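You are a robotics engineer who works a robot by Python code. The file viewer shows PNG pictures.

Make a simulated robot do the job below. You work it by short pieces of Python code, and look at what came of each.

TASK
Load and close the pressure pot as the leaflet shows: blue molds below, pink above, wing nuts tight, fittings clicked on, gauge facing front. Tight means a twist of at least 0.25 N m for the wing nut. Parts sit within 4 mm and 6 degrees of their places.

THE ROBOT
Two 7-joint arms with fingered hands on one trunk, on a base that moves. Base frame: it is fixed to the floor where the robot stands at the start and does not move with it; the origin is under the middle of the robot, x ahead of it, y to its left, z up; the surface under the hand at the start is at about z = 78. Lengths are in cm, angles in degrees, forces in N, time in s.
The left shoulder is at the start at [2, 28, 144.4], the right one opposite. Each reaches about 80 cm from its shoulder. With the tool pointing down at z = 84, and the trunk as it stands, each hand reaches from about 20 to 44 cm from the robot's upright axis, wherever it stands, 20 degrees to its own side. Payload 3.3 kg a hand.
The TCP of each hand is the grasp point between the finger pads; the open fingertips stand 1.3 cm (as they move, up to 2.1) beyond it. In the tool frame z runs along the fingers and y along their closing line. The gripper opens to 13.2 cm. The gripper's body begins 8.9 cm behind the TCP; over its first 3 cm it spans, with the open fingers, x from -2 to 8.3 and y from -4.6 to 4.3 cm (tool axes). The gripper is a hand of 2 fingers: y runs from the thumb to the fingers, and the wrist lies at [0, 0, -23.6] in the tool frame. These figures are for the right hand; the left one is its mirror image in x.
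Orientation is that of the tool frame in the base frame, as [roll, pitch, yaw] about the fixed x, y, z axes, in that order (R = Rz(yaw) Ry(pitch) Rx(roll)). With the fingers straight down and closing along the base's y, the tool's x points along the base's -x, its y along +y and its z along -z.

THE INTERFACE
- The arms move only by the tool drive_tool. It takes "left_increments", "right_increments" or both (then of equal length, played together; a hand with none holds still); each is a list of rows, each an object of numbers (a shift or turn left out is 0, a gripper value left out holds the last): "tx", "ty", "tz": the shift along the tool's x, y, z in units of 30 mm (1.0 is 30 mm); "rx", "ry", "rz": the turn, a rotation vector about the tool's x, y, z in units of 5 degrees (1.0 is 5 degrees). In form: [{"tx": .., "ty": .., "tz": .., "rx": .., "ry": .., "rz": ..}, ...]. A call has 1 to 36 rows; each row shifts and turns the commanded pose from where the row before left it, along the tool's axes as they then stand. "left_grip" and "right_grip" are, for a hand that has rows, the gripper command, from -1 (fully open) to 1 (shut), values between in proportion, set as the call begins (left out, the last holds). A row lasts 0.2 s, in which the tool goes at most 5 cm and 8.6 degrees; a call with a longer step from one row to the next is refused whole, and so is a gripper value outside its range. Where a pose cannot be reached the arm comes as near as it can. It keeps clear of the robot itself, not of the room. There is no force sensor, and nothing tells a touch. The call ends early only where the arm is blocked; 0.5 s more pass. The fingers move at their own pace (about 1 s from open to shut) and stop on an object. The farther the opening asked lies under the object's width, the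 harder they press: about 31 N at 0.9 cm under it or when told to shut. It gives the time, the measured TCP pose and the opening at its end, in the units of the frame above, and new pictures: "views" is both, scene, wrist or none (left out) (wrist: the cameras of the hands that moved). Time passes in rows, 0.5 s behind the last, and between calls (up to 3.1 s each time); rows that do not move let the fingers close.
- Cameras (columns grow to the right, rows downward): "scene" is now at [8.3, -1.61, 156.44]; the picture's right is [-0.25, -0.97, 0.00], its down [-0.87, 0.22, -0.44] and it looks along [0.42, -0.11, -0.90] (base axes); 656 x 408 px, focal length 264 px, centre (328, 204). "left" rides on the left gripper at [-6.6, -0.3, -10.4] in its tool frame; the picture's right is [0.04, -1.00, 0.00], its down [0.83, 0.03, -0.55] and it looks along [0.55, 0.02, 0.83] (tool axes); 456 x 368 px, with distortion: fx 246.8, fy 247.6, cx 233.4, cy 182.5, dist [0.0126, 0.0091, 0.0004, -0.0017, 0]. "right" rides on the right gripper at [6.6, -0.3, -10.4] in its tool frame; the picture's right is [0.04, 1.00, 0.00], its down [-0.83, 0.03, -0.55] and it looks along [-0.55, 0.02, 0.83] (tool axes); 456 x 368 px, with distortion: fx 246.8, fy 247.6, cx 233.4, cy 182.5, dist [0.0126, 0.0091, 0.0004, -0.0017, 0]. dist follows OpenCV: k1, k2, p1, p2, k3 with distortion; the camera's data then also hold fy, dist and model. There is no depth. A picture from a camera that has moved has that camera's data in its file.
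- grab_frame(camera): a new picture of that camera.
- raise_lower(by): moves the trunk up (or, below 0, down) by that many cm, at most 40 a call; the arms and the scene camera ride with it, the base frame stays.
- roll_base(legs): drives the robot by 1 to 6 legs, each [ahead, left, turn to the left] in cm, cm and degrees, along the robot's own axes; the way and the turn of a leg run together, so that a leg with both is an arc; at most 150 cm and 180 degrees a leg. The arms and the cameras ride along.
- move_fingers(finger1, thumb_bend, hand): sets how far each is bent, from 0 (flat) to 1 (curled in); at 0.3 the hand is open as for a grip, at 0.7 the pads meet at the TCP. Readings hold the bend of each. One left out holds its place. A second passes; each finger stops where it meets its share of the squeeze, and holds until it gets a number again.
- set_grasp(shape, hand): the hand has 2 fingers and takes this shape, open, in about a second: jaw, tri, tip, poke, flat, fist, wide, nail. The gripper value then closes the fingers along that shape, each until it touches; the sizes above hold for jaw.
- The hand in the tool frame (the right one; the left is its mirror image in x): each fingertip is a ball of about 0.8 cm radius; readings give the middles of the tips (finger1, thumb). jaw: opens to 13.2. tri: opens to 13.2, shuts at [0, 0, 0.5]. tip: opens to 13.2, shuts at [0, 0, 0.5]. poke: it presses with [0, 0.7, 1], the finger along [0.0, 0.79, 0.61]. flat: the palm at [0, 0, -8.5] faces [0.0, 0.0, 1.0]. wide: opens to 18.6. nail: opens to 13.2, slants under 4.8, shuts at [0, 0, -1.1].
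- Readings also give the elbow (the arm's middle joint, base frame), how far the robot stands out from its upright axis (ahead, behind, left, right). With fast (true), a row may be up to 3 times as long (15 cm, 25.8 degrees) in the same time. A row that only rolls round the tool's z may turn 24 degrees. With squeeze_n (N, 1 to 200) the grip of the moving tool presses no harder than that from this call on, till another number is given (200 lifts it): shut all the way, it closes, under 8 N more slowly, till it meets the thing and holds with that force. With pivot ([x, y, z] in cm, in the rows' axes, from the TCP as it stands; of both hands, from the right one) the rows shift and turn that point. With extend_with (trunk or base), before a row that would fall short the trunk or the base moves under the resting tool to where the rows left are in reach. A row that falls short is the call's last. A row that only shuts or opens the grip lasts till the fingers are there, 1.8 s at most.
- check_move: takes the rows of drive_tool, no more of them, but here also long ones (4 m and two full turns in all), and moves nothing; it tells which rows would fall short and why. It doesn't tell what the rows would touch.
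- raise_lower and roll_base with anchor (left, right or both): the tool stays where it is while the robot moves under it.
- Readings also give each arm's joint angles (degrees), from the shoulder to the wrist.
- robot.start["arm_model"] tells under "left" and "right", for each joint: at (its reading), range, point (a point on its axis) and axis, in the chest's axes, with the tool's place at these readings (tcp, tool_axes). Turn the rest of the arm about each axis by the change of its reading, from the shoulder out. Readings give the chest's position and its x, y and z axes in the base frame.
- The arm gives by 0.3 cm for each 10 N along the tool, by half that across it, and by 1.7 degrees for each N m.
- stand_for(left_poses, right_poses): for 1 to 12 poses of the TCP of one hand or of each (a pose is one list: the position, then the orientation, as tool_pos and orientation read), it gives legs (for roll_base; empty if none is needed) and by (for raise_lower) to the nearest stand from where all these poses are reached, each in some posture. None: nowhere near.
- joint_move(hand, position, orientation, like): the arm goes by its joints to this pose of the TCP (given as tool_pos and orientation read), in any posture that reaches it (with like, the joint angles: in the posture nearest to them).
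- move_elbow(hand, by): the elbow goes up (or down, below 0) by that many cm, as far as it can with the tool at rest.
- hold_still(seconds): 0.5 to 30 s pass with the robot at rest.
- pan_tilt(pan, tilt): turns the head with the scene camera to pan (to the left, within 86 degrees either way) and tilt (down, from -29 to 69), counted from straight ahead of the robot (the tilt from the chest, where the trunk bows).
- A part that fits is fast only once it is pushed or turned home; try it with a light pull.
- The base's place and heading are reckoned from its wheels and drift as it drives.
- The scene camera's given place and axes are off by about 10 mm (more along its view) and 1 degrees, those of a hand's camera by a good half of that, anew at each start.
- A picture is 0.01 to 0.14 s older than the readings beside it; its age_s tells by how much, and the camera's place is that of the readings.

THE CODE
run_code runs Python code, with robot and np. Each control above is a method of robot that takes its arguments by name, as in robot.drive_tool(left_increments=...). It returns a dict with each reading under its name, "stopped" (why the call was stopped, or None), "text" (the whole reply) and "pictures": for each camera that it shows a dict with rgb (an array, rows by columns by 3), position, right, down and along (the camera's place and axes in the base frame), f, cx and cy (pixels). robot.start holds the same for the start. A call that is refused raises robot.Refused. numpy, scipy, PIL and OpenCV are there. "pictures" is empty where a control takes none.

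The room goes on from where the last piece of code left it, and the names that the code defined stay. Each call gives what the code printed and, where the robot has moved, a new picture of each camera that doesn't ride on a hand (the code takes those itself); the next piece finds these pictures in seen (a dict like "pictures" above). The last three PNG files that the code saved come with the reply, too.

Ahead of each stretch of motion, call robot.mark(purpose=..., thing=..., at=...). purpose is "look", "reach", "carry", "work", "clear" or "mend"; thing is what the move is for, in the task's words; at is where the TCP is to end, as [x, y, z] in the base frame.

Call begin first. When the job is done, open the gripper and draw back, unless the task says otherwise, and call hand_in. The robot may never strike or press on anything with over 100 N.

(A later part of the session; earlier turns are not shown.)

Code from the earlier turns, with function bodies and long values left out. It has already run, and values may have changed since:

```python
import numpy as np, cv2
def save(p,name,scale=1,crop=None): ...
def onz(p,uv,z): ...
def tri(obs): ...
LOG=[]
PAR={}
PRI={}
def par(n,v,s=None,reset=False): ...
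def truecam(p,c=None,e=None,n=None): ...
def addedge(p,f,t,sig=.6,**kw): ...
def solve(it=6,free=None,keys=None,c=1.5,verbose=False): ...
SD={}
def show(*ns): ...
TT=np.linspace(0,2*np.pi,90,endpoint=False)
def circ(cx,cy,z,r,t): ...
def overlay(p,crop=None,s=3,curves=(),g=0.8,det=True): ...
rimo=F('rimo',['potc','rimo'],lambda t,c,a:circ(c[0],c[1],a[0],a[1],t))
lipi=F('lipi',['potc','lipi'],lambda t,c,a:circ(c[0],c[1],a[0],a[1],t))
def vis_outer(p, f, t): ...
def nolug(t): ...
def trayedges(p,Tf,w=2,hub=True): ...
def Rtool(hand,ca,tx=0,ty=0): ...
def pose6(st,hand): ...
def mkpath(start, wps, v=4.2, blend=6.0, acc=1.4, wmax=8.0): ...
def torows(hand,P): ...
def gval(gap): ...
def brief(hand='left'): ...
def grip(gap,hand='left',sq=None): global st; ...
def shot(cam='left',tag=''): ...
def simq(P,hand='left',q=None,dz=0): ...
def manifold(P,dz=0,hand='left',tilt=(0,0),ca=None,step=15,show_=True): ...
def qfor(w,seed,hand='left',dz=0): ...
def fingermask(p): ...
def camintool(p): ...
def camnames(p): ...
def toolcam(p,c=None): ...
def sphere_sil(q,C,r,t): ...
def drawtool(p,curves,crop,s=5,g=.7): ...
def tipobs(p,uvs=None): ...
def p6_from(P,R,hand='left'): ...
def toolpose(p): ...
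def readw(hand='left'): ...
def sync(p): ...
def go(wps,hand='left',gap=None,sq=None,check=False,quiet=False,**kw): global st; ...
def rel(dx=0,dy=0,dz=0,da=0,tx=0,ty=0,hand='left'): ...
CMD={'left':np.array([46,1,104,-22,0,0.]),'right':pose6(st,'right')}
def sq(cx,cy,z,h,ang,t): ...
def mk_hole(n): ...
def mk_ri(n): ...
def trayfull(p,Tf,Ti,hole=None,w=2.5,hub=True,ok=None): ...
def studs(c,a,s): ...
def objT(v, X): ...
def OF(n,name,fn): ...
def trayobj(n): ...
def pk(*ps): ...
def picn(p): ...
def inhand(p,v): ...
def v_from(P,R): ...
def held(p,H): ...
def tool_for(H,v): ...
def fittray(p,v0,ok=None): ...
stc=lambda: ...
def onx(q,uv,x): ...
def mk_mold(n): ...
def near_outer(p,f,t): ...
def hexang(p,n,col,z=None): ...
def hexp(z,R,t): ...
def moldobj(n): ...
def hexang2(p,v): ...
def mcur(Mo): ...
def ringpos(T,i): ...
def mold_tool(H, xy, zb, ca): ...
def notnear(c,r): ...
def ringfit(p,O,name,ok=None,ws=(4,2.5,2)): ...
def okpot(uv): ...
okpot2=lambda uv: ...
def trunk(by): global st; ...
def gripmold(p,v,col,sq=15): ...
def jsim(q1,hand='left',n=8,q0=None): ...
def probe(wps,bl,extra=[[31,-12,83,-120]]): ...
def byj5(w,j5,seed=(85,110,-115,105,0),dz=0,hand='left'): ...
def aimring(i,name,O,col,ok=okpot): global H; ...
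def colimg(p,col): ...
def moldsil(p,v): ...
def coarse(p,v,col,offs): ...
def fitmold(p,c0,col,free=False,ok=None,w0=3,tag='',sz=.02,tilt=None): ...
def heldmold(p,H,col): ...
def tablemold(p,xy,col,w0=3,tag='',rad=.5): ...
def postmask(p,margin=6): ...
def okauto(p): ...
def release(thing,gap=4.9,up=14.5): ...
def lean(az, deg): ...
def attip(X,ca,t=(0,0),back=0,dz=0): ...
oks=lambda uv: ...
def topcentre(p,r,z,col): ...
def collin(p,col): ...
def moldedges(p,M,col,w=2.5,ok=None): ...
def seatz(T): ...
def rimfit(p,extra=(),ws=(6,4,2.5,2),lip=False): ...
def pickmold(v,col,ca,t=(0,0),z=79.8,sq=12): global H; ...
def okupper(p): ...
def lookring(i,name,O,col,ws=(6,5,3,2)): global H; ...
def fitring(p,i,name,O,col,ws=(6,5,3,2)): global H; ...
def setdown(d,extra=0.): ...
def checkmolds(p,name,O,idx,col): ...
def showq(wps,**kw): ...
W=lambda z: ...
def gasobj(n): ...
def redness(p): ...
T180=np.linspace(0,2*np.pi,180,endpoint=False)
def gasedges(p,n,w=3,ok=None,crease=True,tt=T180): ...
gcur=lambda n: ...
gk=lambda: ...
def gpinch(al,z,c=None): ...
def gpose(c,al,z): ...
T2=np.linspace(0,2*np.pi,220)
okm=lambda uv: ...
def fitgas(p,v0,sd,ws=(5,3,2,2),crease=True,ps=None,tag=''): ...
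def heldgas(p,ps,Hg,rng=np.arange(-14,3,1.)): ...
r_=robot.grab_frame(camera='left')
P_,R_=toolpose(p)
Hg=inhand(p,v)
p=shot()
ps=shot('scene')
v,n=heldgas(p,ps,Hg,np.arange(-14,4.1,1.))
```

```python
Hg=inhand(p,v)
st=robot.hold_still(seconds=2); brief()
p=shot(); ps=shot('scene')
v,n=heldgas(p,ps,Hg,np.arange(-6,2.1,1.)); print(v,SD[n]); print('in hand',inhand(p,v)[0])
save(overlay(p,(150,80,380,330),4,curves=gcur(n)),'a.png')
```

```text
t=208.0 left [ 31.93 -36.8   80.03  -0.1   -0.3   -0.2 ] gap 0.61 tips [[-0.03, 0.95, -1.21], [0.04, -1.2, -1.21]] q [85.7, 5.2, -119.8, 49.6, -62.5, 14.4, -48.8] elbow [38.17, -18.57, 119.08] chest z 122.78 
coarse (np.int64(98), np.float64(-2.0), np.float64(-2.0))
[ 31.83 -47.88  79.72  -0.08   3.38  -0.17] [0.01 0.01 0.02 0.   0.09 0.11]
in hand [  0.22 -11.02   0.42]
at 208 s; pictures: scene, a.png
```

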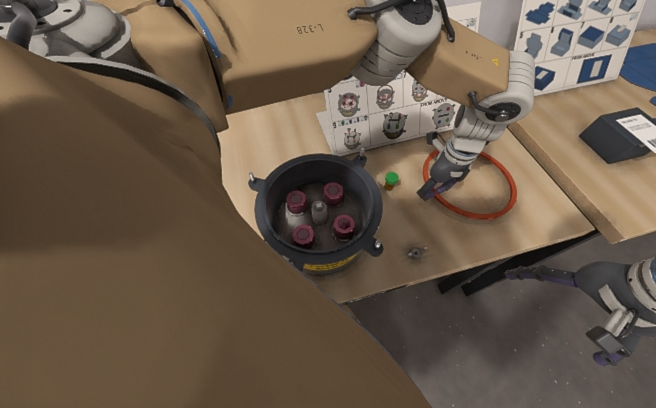

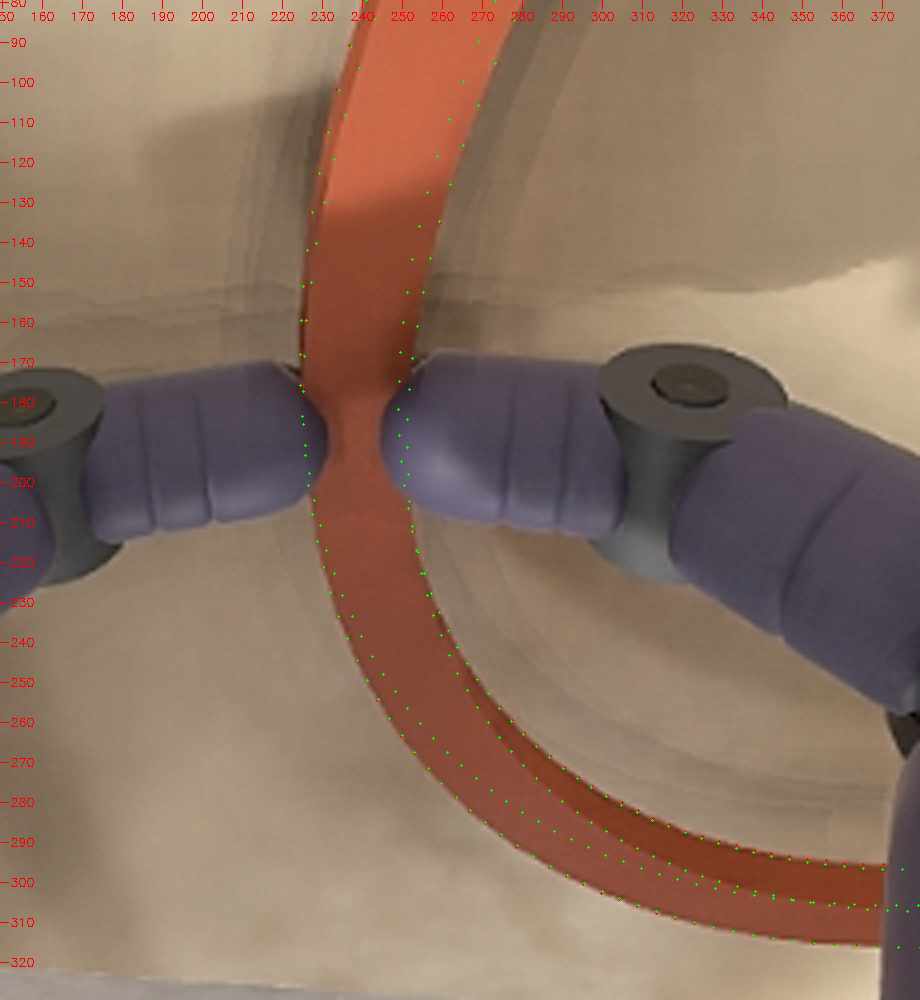

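```python
Hg=inhand(p,v); CMD['left']=(p6_from(*toolpose(p))+readw())/2
trunk(17)
p=shot(); ps=shot('scene')
v,n=heldgas(p,ps,Hg,np.arange(-6,2.1,1.)); print(v,SD[n]); print('in hand',inhand(p,v)[0])
def gas_tool(Hg,c,zn,ca,droop):
    # ring centred on c, bottom of the pinched side at zn, far side lower by droop degrees
    al=np.radians(ca+90); t=np.array(lean(np.degrees(al)+180,droop)); zc=zn-11*np.sin(np.radians(droop))
    w=tool_for(Hg,[c[0],c[1],zc,0,*t]); d=ca-w[3]; w=tool_for(Hg,[c[0],c[1],zc,d,*t]); w[3]=ca+(w[3]-ca+180)%360-180; return w
Hg=inhand(p,v); CMD['left']=(p6_from(*toolpose(p))+readw())/2
c=PAR['potc']; w1=gas_tool(Hg,c,97.2,-102,2); w2=gas_tool(Hg,c,93.4,-102,2); print(w1,w2,gas_tool(Hg,c,91.9,-102,1.2))
wps=[(w1,3.2),(w2,1.5)]
go(wps+[gas_tool(Hg,c,91.8,-102,1.2)],check=True,blend=1.5); P,Q=showq(wps,blend=1.5)
save(overlay(ps,(380,100,560,260),6,curves=gcur(n)[1:2]),'b.png')
```

```text
t=210.4 left [ 32.07 -36.94  96.89  -0.2   -0.3   -0.2 ] gap 0.6 tips [[0.02, 0.98, -1.07], [0.04, -1.2, -1.21]] q [82.5, 4.4, -114.4, 44.1, -66.5, 11.7, -54.4] elbow [37.64, -18.14, 134.9] chest z 139.81 
   trunk moved 17.03 chest [6.07, 7.9, 139.81] [[0.1424, -0.9898, -0.0058], [0.9898, 0.1424, -0.0004], [0.0013, -0.0057, 1.0]] read-cmd [ 0.06 -0.15 -0.16 -0.06  0.01 -0.01] right [2.31, -32.35, 107.52]
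coarse (np.int64(99), np.float64(-4.0), np.float64(0.0))
[ 31.83 -48.13  96.25  -0.09   5.1    0.15] [0.01 0.01 0.02 0.   0.09 0.12]
in hand [  0.26 -10.98   0.79]
[  47.31  -10.89   96.97 -101.92    0.29    3.3 ] [  47.31  -10.89   93.17 -101.92    0.29    3.3 ] [  47.31  -10.9    91.67 -101.95    0.45    4.08]
21 rows; every row is in reach
[[  32.  -37.   97.   -0.   82.    2. -117.   38.  -66.   15.  -56.    0.    0.   36.  -18.  134.]
 [  32.  -36.   97.   -3.   82.    5. -116.   44.  -65.   13.  -57.    0.    0.   38.  -18.  135.]
 [  33.  -35.   97.   -7.   83.    9. -115.   53.  -65.   10.  -58.    0.    0.   40.  -18.  135.]
 [  34.  -34.   97.  -13.   84.   14. -115.   62.  -64.    7.  -61.    0.    0.   43.  -17.  136.]
 [  35.  -32.   97.  -20.   85.   18. -116.   69.  -63.    5.  -65.    0.    0.   45.  -17.  136.]
 [  36.  -31.   97.  -26.   86.   22. -117.   76.  -61.    4.  -69.    0.    0.   46.  -16.  137.]
 [  37.  -29.   97.  -32.   87.   26. -118.   81.  -60.    2.  -73.    0.    0.   48.  -15.  137.]
 [  38.  -27.   97.  -38.   88.   29. -119.   87.  -59.    1.  -78.    0.    0.   50.  -14.  138.]
 [  39.  -26.   97.  -44.   89.   32. -120.   91.  -58.   -1.  -83.    0.    0.   51.  -13.  138.]
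 [  40.  -24.   97.  -50.   90.   35. -122.   96.  -57.   -2.  -89.    0.    0.   52.  -12.  138.]
 [  40.  -23.   97.  -56.   91.   39. -123.  100.  -56.   -4.  -95.    0.    0.   53.  -11.  139.]
 [  41.  -21.   97.  -62.   91.   42. -125.  103.  -55.   -5. -101.    0.    0.   55.  -10.  139.]
 [  42.  -20.   97.  -68.   92.   45. -126.  107.  -54.   -7. -108.    0.    0.   56.   -9.  139.]
 [  43.  -18.   97.  -74.   93.   48. -128.  110.  -53.   -8. -115.    0.    0.   57.   -8.  139.]
 [  44.  -16.   97.  -80.   94.   51. -130.  112.  -53.   -9. -122.    0.    0.   58.   -6.  139.]
 [  45.  -15.   97.  -86.   95.   55. -131.  115.  -52.  -10. -130.    0.    0.   59.   -5.  139.]
 [  46.  -13.   97.  -92.   95.   58. -133.  117.  -52.  -11. -138.    0.    0.   60.   -3.  140.]
 [  47.  -12.   97.  -98.   96.   62. -135.  119.  -51.  -12. -146.    0.    0.   61.   -1.  140.]
 [  47.  -11.   96. -102.   94.   63. -136.  118.  -49.  -14. -152.    0.    0.   61.   -1.  139.]
 [  47.  -11.   94. -102.   91.   62. -136.  115.  -46.  -14. -154.    0.    0.   61.   -1.  138.]
 [  47.  -11.   93. -102.   89.   61. -136.  114.  -44.  -15. -155.    0.    0.   60.   -2.  138.]]
at 210 s; pictures: scene, b.png
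```

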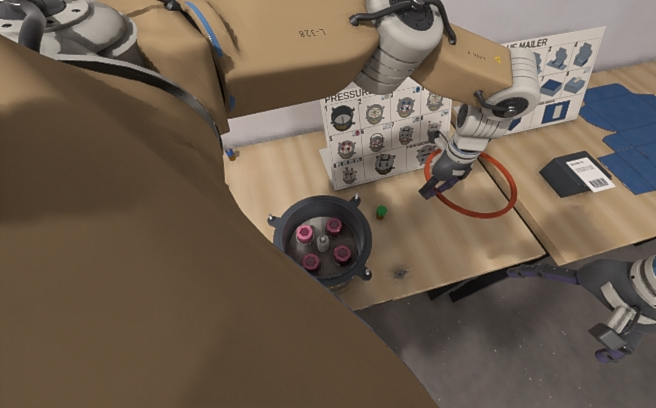

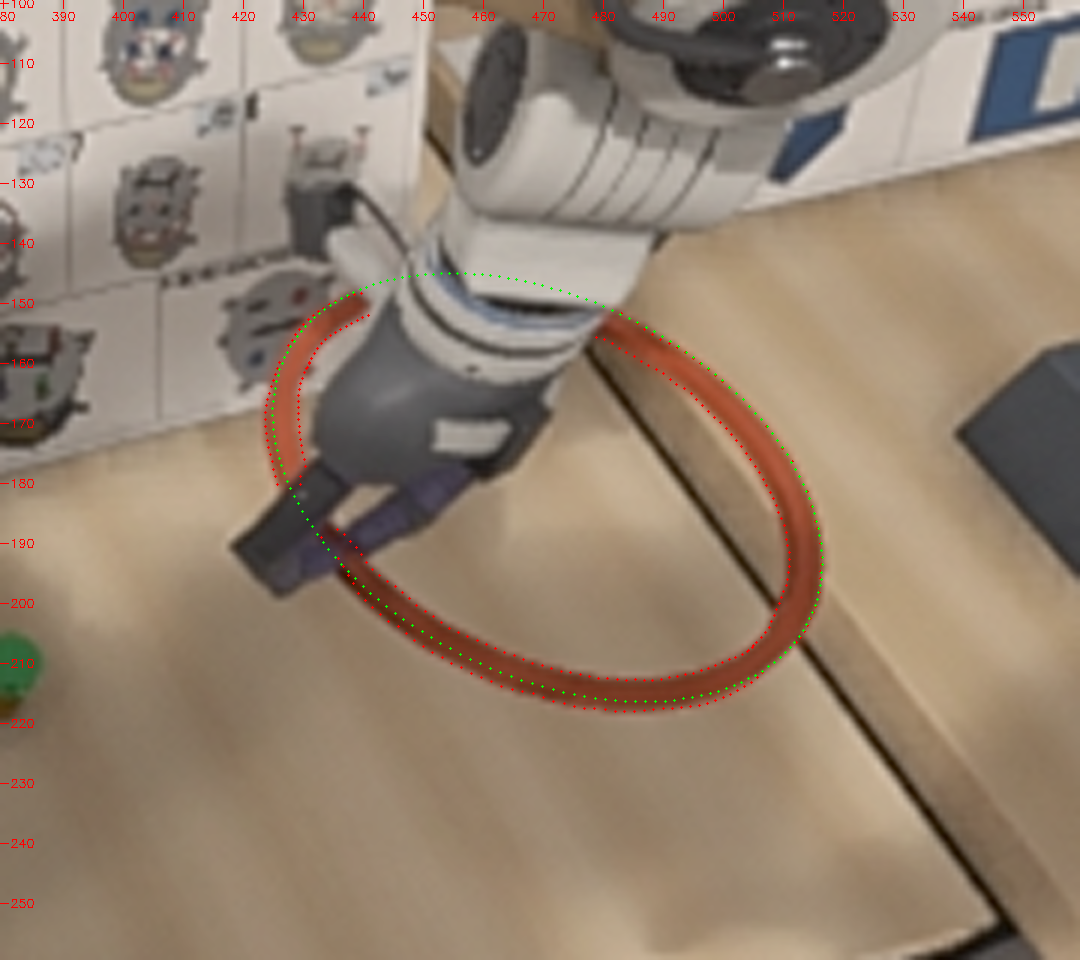

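```python
c0=CMD['left']
w0=np.r_[c0[0]+2,c0[1]+3.5,99.2,-13,-3,1]
w1=gas_tool(Hg,c,99,-102,2); w2=gas_tool(Hg,c,94.6,-102,2)
print(lean(90,3))
wps=[(w0,2.),(w1,2.8),(w2,1.3)]
P=go(wps,check=True,blend=2.5,acc=.7)
for w in P[::2]:
    Ro=Rtool('left',*w[3:]); vv=v_from(w[:3]+Ro@Hg[0],Ro@Hg[1]); X=objT(vv,circ(0,0,0,11.5,TT)); print(np.round(w,1),np.round(vv[:3],1),'low %.1f'%X[:,2].min())
```

```text
[np.float64(-3.0), np.float64(1.8369701987210297e-16)]
24 rows; every row is in reach
[ 32.1 -37.1  96.9  -0.2  -0.2  -0.2] [ 31.8 -48.1  96.2] low 95.2
[ 32.8 -35.9  97.7  -4.6  -1.2   0.2] [ 31.6 -46.8  97.2] low 96.3
[ 34.  -33.8  98.9 -12.3  -2.6   0.9] [ 31.4 -44.5  98.7] low 98.2
[ 35.5 -31.2  99.2 -22.5  -2.6   1.2] [ 31.1 -41.2  98.9] low 98.4
[ 37.1 -28.5  99.1 -33.1  -2.3   1.5] [ 30.9 -37.5  98.8] low 98.3
[ 38.7 -25.7  99.1 -43.8  -1.9   1.8] [ 30.9 -33.5  98.8] low 98.2
[ 40.2 -23.   99.  -54.4  -1.5   2.1] [ 31.1 -29.2  98.7] low 98.1
[ 41.8 -20.3  99.  -65.   -1.1   2.3] [ 31.7 -24.7  98.7] low 98.1
[ 43.4 -17.6  98.9 -75.7  -0.7   2.6] [ 32.7 -20.1  98.6] low 98.1
[ 45.  -14.9  98.8 -86.3  -0.3   2.9] [ 34.  -15.3  98.6] low 98.1
[ 46.6 -12.2  98.8 -96.9   0.1   3.2] [ 35.7 -10.6  98.6] low 98.2
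[  47.3  -10.9   96.4 -101.9    0.3    3.3] [36.6 -8.4 96.2] low 95.8
[  47.3  -10.9   94.4 -101.9    0.3    3.3] [36.6 -8.4 94.2] low 93.8
at 210 s; pictures: scene
```

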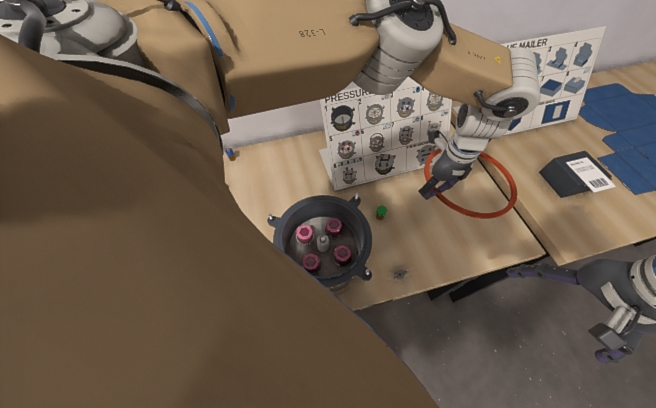

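```python
go(wps,blend=2.5,acc=.7)
p=shot(); ps=shot('scene')
v,n=heldgas(p,ps,Hg,np.arange(-8,2.1,1.)); print(v,SD[n]); print('in hand',inhand(p,v)[0])
cv=[rimo(T180),lipi(T180)]+stc()
save(overlay(p,None,3,curves=gcur(n)[1::2]+cv,g=.6),'a.png'); save(overlay(ps,(250,170,400,310),7,curves=gcur(n)[1:2]+[rimo(TT),lipi(TT)],g=.6),'b.png')
```

```text
t=216.2 left [  46.97  -10.65   94.47 -101.61    0.53    3.57] gap 0.02 tips [[0.02, 0.33, -1.42], [0.02, -1.01, -1.14]] q [84.5, 64.8, -125.3, 117.0, -51.9, -16.4, -153.7] elbow [61.1, -0.05, 137.16] chest z 139.77 
   rows 24 read-cmd [-0.37  0.17  0.1   0.34  0.24  0.27]
coarse (np.int64(1), np.float64(-3.0), np.float64(-6.0))
[  36.4    -8.72   93.84 -100.93   -7.03   -3.58] [0.89 0.38 0.93 0.   3.92 3.99]
in hand [ -0.01 -10.8    1.24]
at 216 s; pictures: scene, a.png, b.png
```

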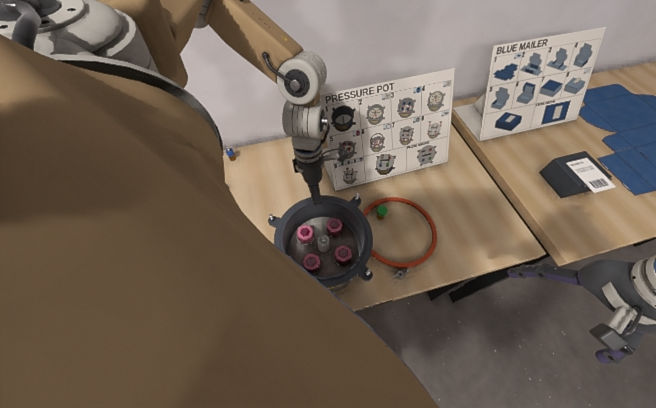

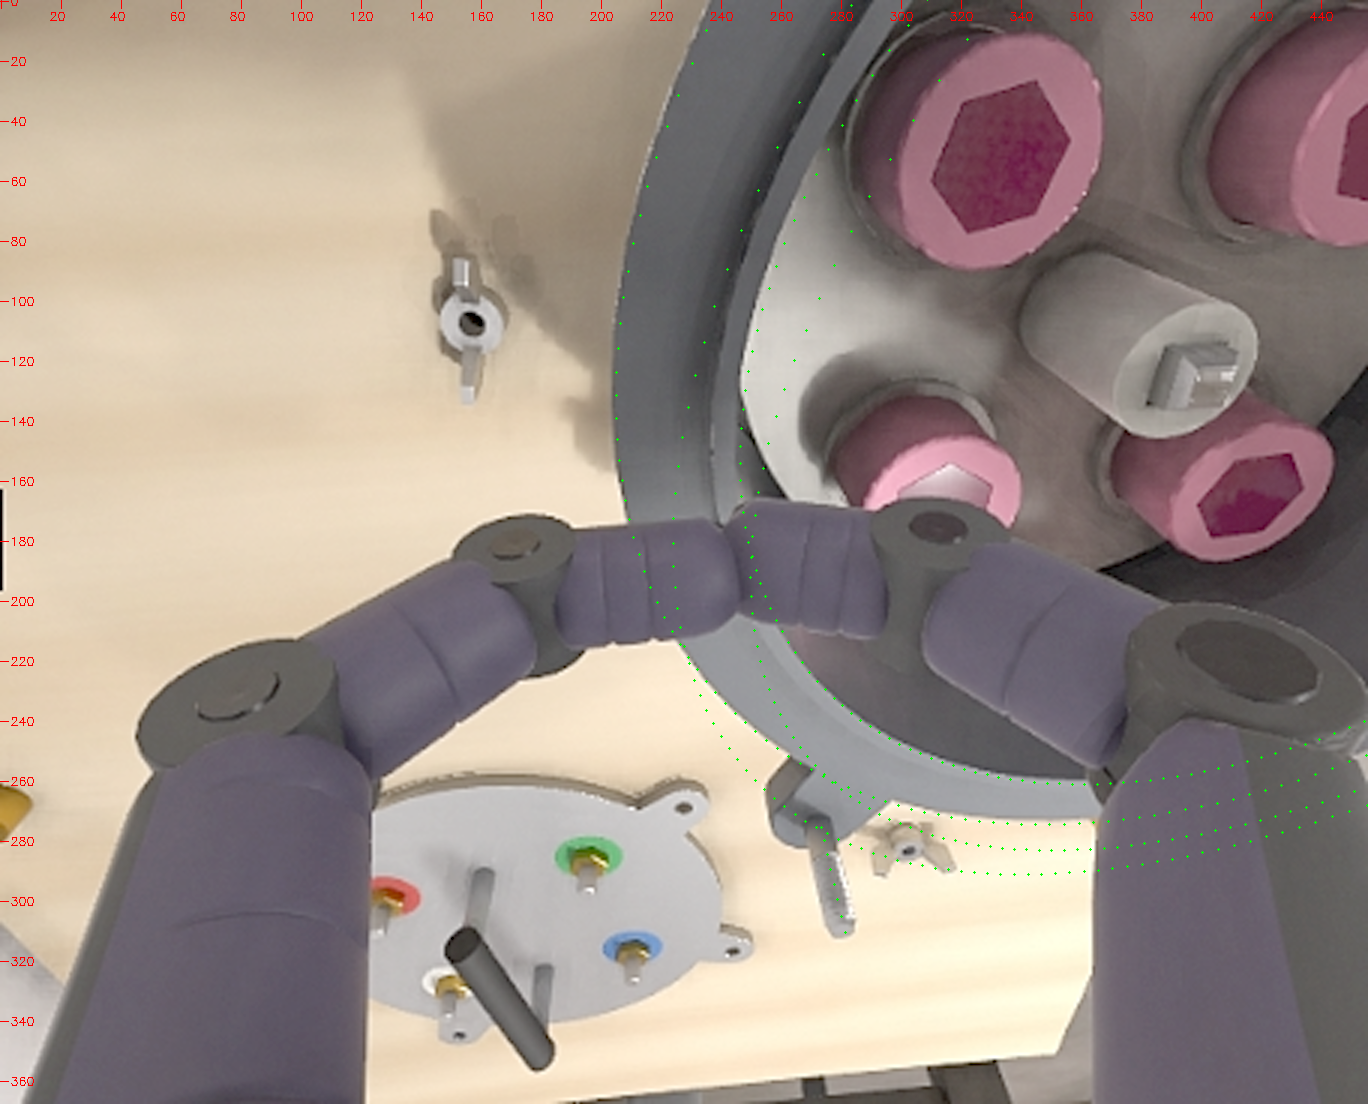

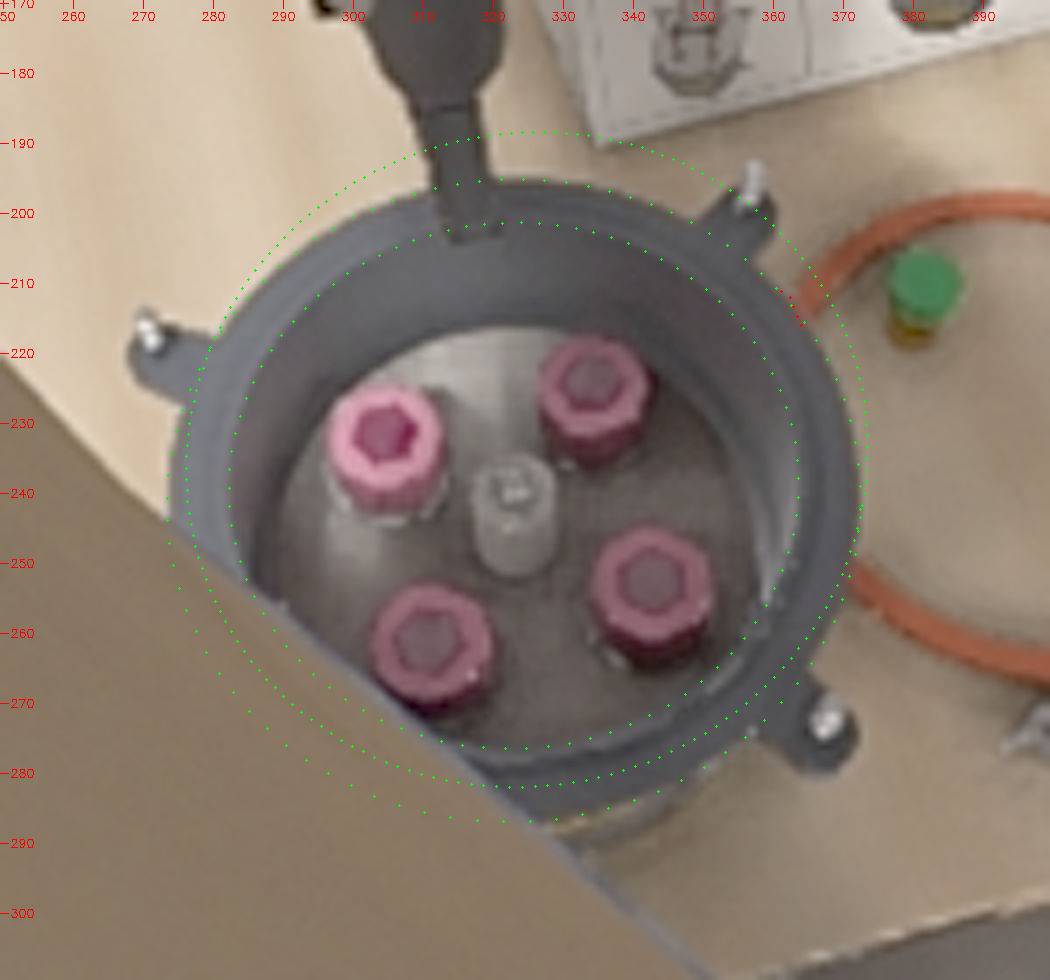

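```python
pdrop=p; psdrop=ps
pr=shot('right')
PRI[picn(ps)]=(np.zeros(6),np.array([.2,.2,.2,.2,.2,.2]))
for w in (3,2,2):
    addedge(ps,rimo,nolug(vis_outer(ps,rimo,T2)),w=w,thr=8,pol=1); solve(3,free=[picn(ps)],keys=[k for k in pk(ps) if k[1]=='rimo'])
print(PAR[picn(ps)])
q=truecam(ps); pts=onz(q,np.array([(392,199),(420,210),(434,238),(420,261),(398,265),(375,255),(368,208)],float),78.6)[:,:2]
A=np.c_[2*pts,np.ones(len(pts))]; cc=np.linalg.lstsq(A,(pts**2).sum(1),rcond=None)[0]; print(cc[:2],np.sqrt(cc[2]+cc[:2]@cc[:2]))
par('gas2',[cc[0],cc[1],78.08,0,0,0],[2,2,.3,.001,2,2],reset=True)
for w in (3,2,2):
    gasedges(ps,'gas2',w,crease=0); solve(3,free=['gas2'],keys=[k for k in pk(ps) if k[1].startswith('gas2')])
show('gas2')
print('green base',onz(q,np.array([379.5,216.]),78.6),'nut',onz(q,np.array([400.,273]),79))
q0=truecam(LOG[84]); print('before: green',onz(q0,np.array([389,186.]),78.6),'nut',onz(q0,np.array([416.,253]),79))
save(overlay(ps,(345,180,455,295),9,curves=gcur('gas2')[1:2],g=.7,det=False),'a.png'); save(overlay(pr,None,2,g=.7),'b.png')
```

```text
[ 0.    0.02 -0.03  0.03 -0.    0.  ]
[ 33.51 -31.6 ] 11.00938035671835
gas2         [ 33.49 -31.82  78.38   0.     0.71  -0.39] +- [0.04 0.08 0.16 0.   0.37 0.45]
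green base [ 39.91 -29.52  78.6 ] nut [ 22.05 -24.71  79.  ]
before: green [ 39.67 -29.48  78.6 ] nut [ 21.81 -24.52  79.  ]
at 216 s; pictures: a.png, b.png
```

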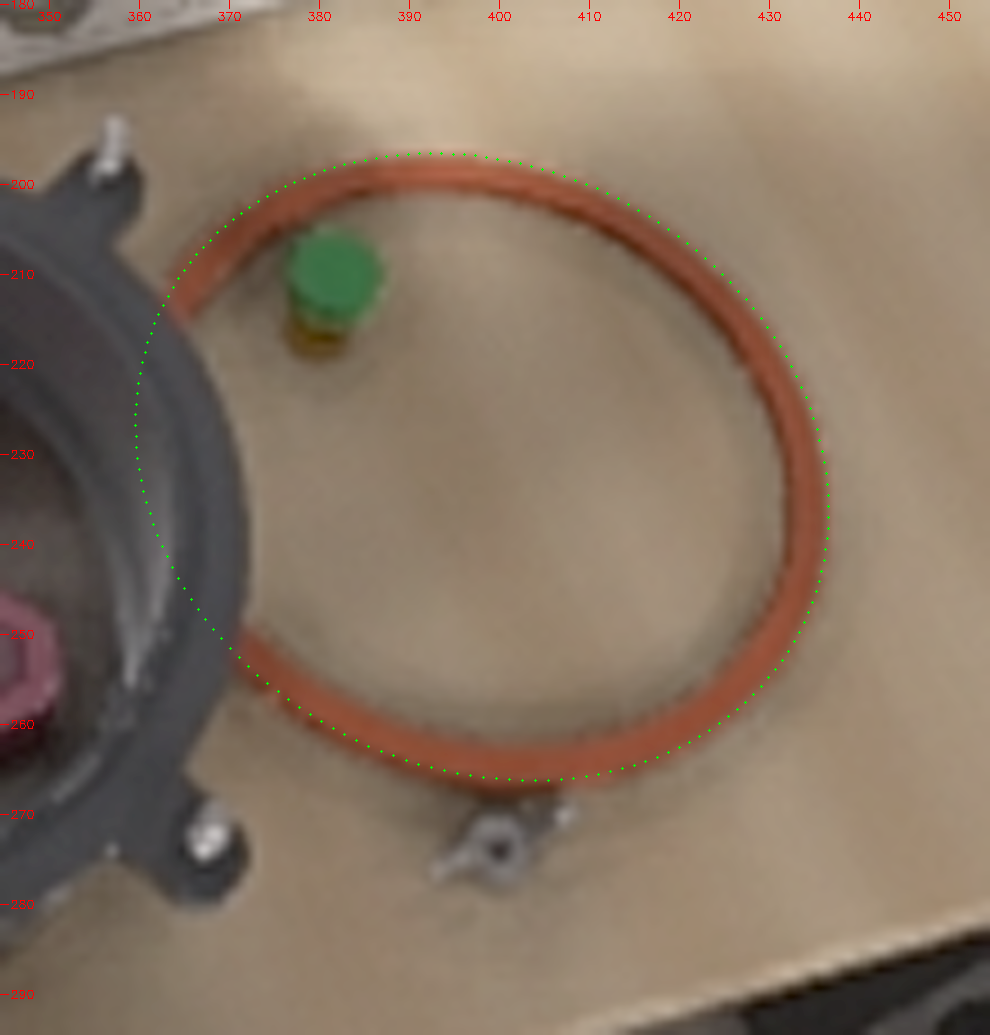

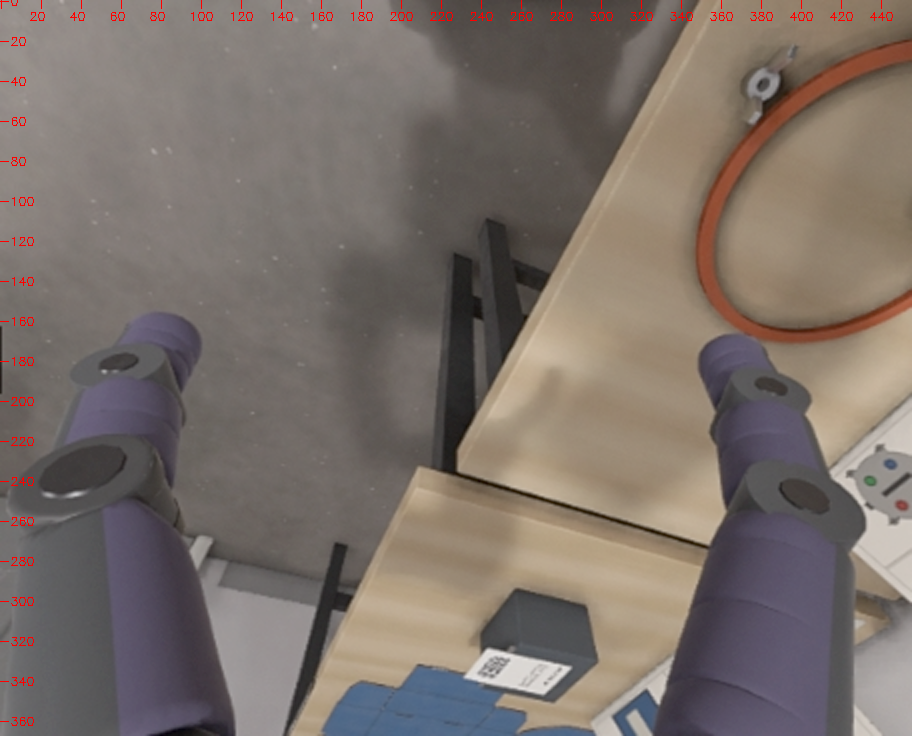

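```python
q=truecam(LOG[55])
print('tab corners',onz(q,np.array([(305.5,48),(333,80),(381,37),(337,49)],float),78.45))
X,e=tri([(truecam(LOG[55]),(323.5,226)),(truecam(LOG[56]),(350.5,304)),(truecam(psdrop),(381.5,210))]); print('green top',X,e)
q=truecam(psdrop); print('nut wing tips',onz(q,np.array([(393.3,276.3),(407.5,270)]),80.3))
G2=PAR['gas2'][:2].copy()
for dzt in (-7,-9):
    dz=np.r_[0,0,dzt,0,0,0]
    P=mkpath(CMD['left'],[rel(dz=3),np.r_[G2+[0,-2],97,-25,0,0],np.r_[G2,77.4-dzt,-25,0,0]]); Q=simq(P); print(np.round(Q[-1]))
    P=mkpath(CMD['left'],[rel(dz=3),np.r_[G2+[0,-2],97,-25,0,0],np.r_[G2,77.4,-25,0,0]-dz,np.r_[G2,97,-25,0,0]-dz,np.r_[PAR['potc'],97,-25,0,0]-dz,np.r_[PAR['potc'],91.3,-25,0,0]-dz],blend=.1); Q=simq(P); print(np.round(Q[-12:]))
```

```text
tab corners [[ 32.37 -21.49  78.45]
 [ 35.05 -21.99  78.45]
 [ 35.8  -18.85  78.45]
 [ 34.03 -20.58  78.45]]
green top [ 39.88 -29.76  82.23] [array([1.5, 1. ]), array([ 1.6, -2.9]), array([0.7, 0.1])]
nut wing tips [[ 21.96 -22.09  80.3 ]
 [ 21.63 -26.53  80.3 ]]
[  33.  -32.   84.  -25.   65.    3. -119.   32.  -53.   10.  -84.    0.    0.   36.  -15.  126.]
[[  33.  -32.   93.  -25.   78.   15. -111.   61.  -63.    1.  -74.    0.    0.   43.  -16.  133.]
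 [  33.  -32.   97.  -25.   83.   17. -109.   68.  -68.    1.  -71.    0.    0.   44.  -16.  135.]
 [  33.  -32.  101.  -25.   88.   19. -106.   74.  -73.    3.  -68.    0.    0.   45.  -16.  138.]
 [  34.  -30.  104.  -25.   91.   23. -104.   83.  -76.    2.  -63.    0.    0.   47.  -16.  139.]
 [  34.  -26.  104.  -25.   90.   29. -103.   97.  -77.   -2.  -56.    0.    0.   50.  -14.  139.]
 [  35.  -22.  104.  -25.   90.   35. -103.  110.  -78.   -5.  -49.    0.    0.   52.  -13.  139.]
 [  35.  -18.  104.  -25.   90.   39. -103.  121.  -78.   -7.  -42.    0.    0.   54.  -11.  139.]
 [  36.  -14.  104.  -25.   89.   43. -104.  132.  -79.  -11.  -35.    0.    0.   55.  -10.  139.]
 [  36.  -10.  104.  -25.  114.   32. -144.  141.  -47.  -15.  -30.    0.    0.   51.  -12.  148.]
 [  37.   -8.  102.  -25.  107.   33. -144.  141.  -48.  -21.  -31.    0.    0.   52.  -12.  145.]
 [  37.   -8.   99.  -25.  102.   33. -144.  138.  -47.  -25.  -33.    0.    0.   52.  -12.  143.]
 [  37.   -8.   98.  -25.  100.   33. -144.  136.  -47.  -26.  -35.    0.    0.   52.  -12.  142.]]
[  33.  -32.   86.  -25.   69.    7. -115.   41.  -56.    5.  -82.    0.    0.   39.  -16.  128.]
[[  33.  -32.   94.  -25.   79.   16. -110.   63.  -65.    0.  -74.    0.    0.   43.  -16.  133.]
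 [  33.  -32.   99.  -25.   84.   18. -107.   70.  -70.    1.  -70.    0.    0.   44.  -16.  136.]
 [  33.  -32.  103.  -25.   89.   20. -105.   75.  -75.    3.  -68.    0.    0.   45.  -16.  139.]
 [  34.  -31.  106.  -25.   92.   23. -103.   82.  -79.    4.  -64.    0.    0.   46.  -16.  140.]
 [  34.  -27.  106.  -25.   92.   29. -101.   97.  -80.    1.  -56.    0.    0.   49.  -14.  140.]
 [  35.  -23.  106.  -25.   92.   35. -101.  110.  -80.   -2.  -48.    0.    0.   52.  -13.  140.]
 [  35.  -18.  106.  -25.   92.   39. -101.  122.  -81.   -4.  -41.    0.    0.   54.  -11.  140.]
 [  36.  -14.  106.  -25.   92.   43. -102.  134.  -81.   -6.  -33.    0.    0.   55.  -10.  140.]
 [  36.  -10.  106.  -25.  119.   32. -144.  141.  -47.  -10.  -30.    1.    1.   51.  -11.  150.]
 [  37.   -8.  104.  -25.  112.   33. -144.  141.  -48.  -16.  -31.    1.    1.   52.  -11.  147.]
 [  37.   -8.  101.  -25.  107.   33. -144.  141.  -48.  -22.  -31.    0.    0.   52.  -12.  145.]
 [  37.   -8.  100.  -25.  104.   33. -144.  139.  -48.  -24.  -32.    0.    0.   52.  -12.  144.]]
at 216 s; pictures: none, as the robot has not moved
```

```python
OPEN=13.2
def gval(gap): return float(np.clip(1-2*gap/OPEN,-1,1))
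robot.mark(purpose='mend',thing='red gasket',at=[33.5,-31.8,77.7])
CMD['left']=(p6_from(*toolpose(pdrop))+readw())/2
wps=[(rel(-.5,-1,3),2.5),np.r_[39,-25,97.5,-102,0,0],np.r_[G2,90,-102,0,0]]
P=go(wps,check=True,blend=3); print(np.round(P,1))
P=mkpath(P[-1],[np.r_[G2,77.5+9,-102,0,0]]); print(np.round(simq(np.r_[mkpath(CMD['left'],wps),P])[-1]))
st=robot.set_grasp(shape='wide',hand='left'); OPEN=18.6; brief()
go(wps,gap=16.2,sq=200,blend=3)
```

```text
10 rows; every row is in reach
[[  47.   -10.8   94.4 -101.6    0.5    3.5]
 [  46.8  -11.2   95.4 -101.6    0.5    3.5]
 [  46.1  -12.5   97.1 -101.6    0.4    3.3]
 [  44.4  -15.5   97.5 -101.7    0.3    2.6]
 [  42.5  -18.9   97.5 -101.8    0.2    1.6]
 [  40.5  -22.3   97.5 -101.9    0.1    0.7]
 [  38.5  -25.5   96.6 -102.     0.     0.1]
 [  36.6  -27.9   94.3 -102.     0.     0. ]
 [  35.   -29.9   92.1 -102.     0.     0. ]
 [  34.   -31.2   90.6 -102.     0.     0. ]
 [  33.5  -31.8   90.  -102.     0.     0. ]]
[  33.  -32.   86. -102.   71.    6. -125.   45.  -51.   10. -152.    0.    0.   39.  -16.  129.]
t=217.1 left [  46.97  -10.65   94.47 -101.61    0.53    3.57] gap 18.21 tips [[0.05, 9.79, -1.04], [0.05, -9.88, -1.15]] q [84.5, 64.8, -125.3, 117.0, -51.9, -16.4, -153.7] elbow [61.1, -0.05, 137.16] chest z 139.77 
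t=220.2 left [  33.45  -31.75   90.02 -101.9    -0.22   -0.06] gap 16.43 tips [[0.06, 8.92, -0.43], [-0.06, -8.91, -0.53]] q [77.0, 12.1, -120.3, 59.6, -54.8, 4.1, -147.6] elbow [41.43, -16.62, 132.0] chest z 140.09 
   rows 10 read-cmd [-0.05 -0.01  0.02  0.13 -0.22 -0.06]
at 220 s; pictures: scene
```

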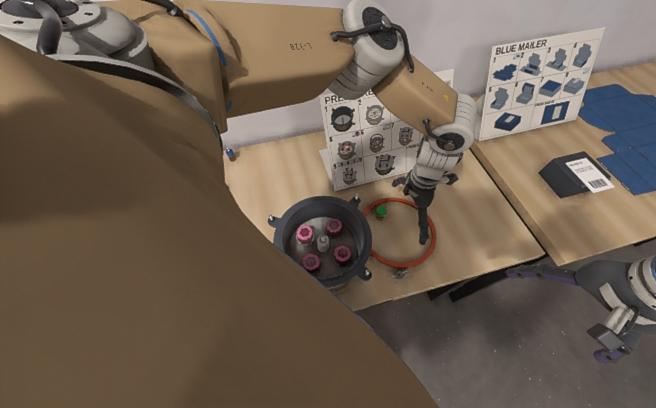

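```python
p=shot(); ps=shot('scene'); rimfit(p)
v,n=fitgas(p,PAR['gas2'],[1,1,.4,.001,2,2],ws=(6,4,3,2,2),ps=ps); print(v,SD[n],PAR[picn(p)])
P_,R_=toolpose(p); print('tool',P_)
save(overlay(p,None,3,curves=gcur(n)+[rimo(TT)]),'a.png'); save(overlay(ps,(345,150,465,295),7,curves=gcur(n)[1:2],g=.7,det=False),'b.png')
```

```text
Traceback (most recent call last):
  File "code145", line 1, in <module>
    p=shot(); ps=shot('scene'); rimfit(p)
                                ~~~~~~^^^
  File "code86", line 13, in rimfit
    solve(3,free=[picn(p)]+list(extra),keys=[k for k in pk(p) if extra or k[1] in('rimo','lipi')])
    ~~~~~^^^^^^^^^^^^^^^^^^^^^^^^^^^^^^^^^^^^^^^^^^^^^^^^^^^^^^^^^^^^^^^^^^^^^^^^^^^^^^^^^^^^^^^^^
ValueError: zero-size array to reduction operation maximum which has no identity
at 220 s; pictures: none, as the robot has not moved
```

```python
v,n=fitgas(p,PAR['gas2'],[1,1,.4,.001,2,2],ws=(6,4,3,2,2),ps=ps); print(v,SD[n],PAR[picn(p)])
P_,R_=toolpose(p); print('tool',P_)
save(overlay(p,None,3,curves=gcur(n)+[rimo(TT)]),'a.png'); save(overlay(ps,(345,150,465,295),7,curves=gcur(n)[1:2],g=.7,det=False),'b.png')
```

```text
[ 33.62 -31.8   78.39   0.     1.21  -0.62] [0.01 0.02 0.01 0.   0.19 0.15] [0. 0. 0. 0. 0. 0.]
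tool [ 33.49 -31.9   90.2 ]
at 220 s; pictures: a.png, b.png
```

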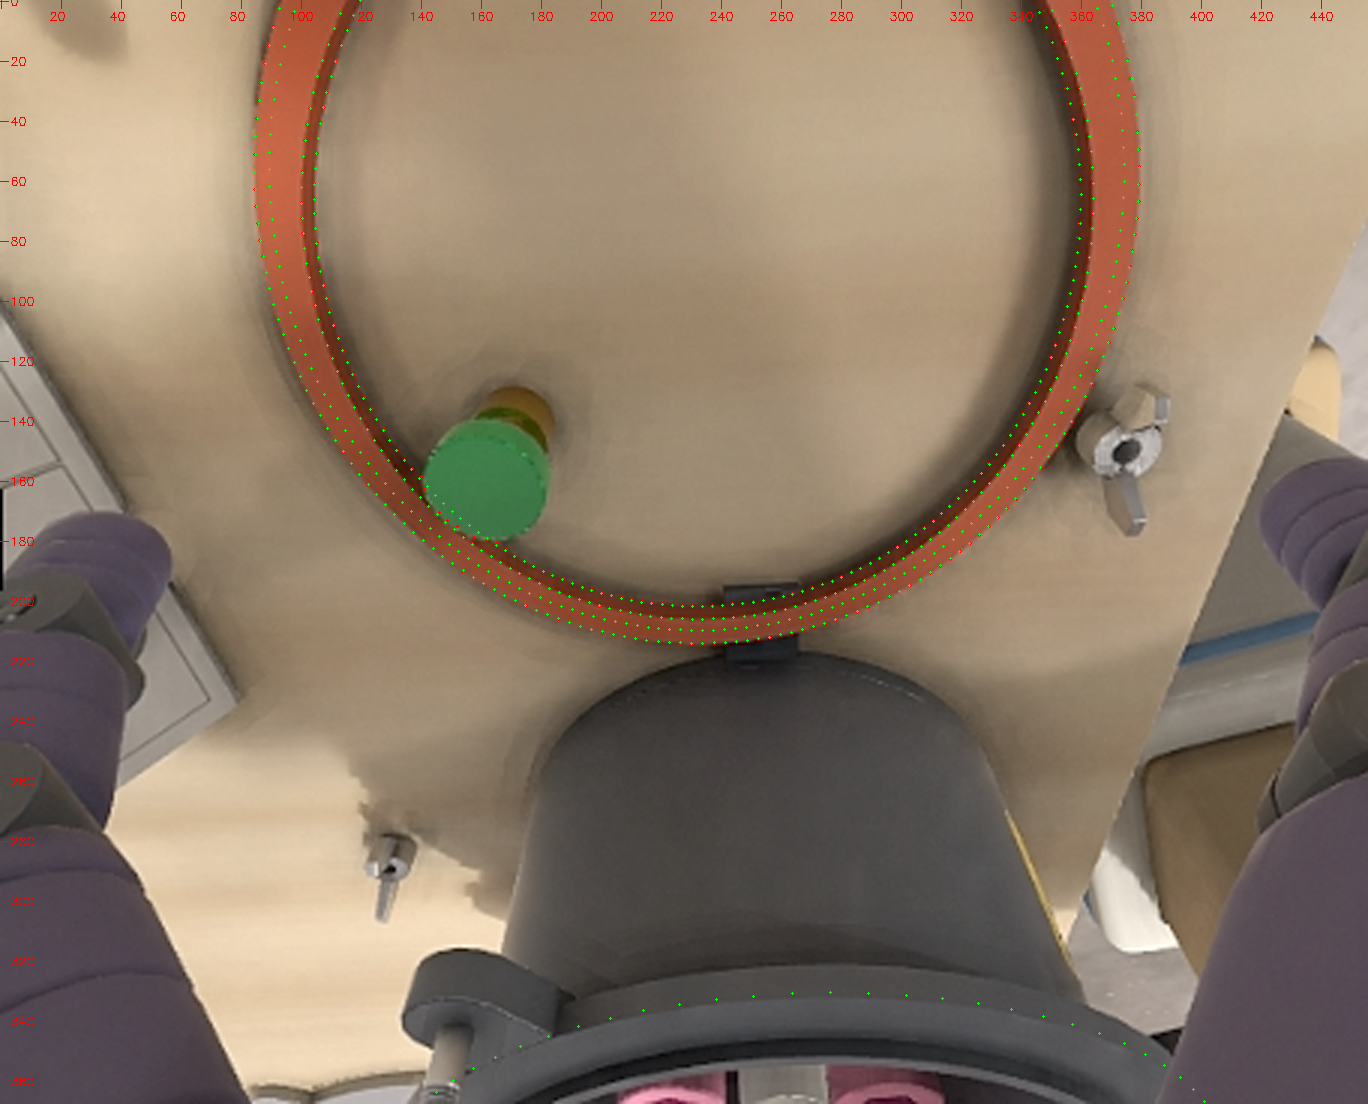

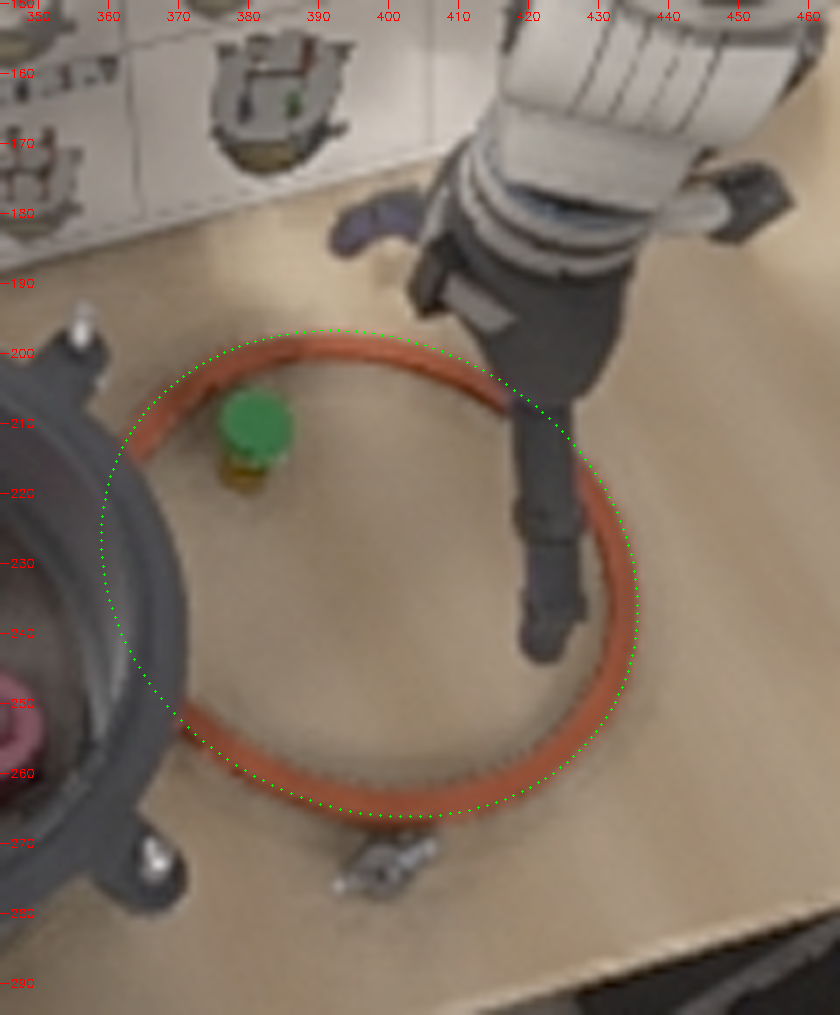

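```python
CMD['left']=(p6_from(P_,R_)+readw())/2
trunk(-9)
p=shot(); ps=shot('scene')
v,n=fitgas(p,v,[1,1,.4,.001,.3,.3],ws=(6,4,3,2,2)); print(v,SD[n])
P_,R_=toolpose(p); print('tool',P_,'ring-tool',v[:3]-P_)
save(overlay(p,None,3,curves=gcur(n)),'a.png')
```

```text
t=222.0 left [  33.61  -31.64   81.11 -101.8    -0.22   -0.06] gap 16.43 tips [[0.06, 8.92, -0.43], [-0.06, -8.91, -0.53]] q [79.2, 11.8, -125.1, 61.9, -51.5, 6.2, -144.2] elbow [41.17, -16.83, 123.88] chest z 130.94 
   trunk moved -9.150000000000006 chest [6.1, 7.77, 130.94] [[0.1424, -0.9898, -0.01], [0.9898, 0.1424, -0.0005], [0.0019, -0.0098, 0.9999]] read-cmd [ 0.13  0.14 -0.    0.1   0.03 -0.  ] right [2.33, -32.21, 98.56]
[ 33.54 -31.92  78.41   0.     1.5   -0.38] [0.03 0.04 0.01 0.   0.18 0.16]
tool [ 33.65 -31.84  81.27] ring-tool [-0.11 -0.08 -2.86]
at 222 s; pictures: scene, a.png
```

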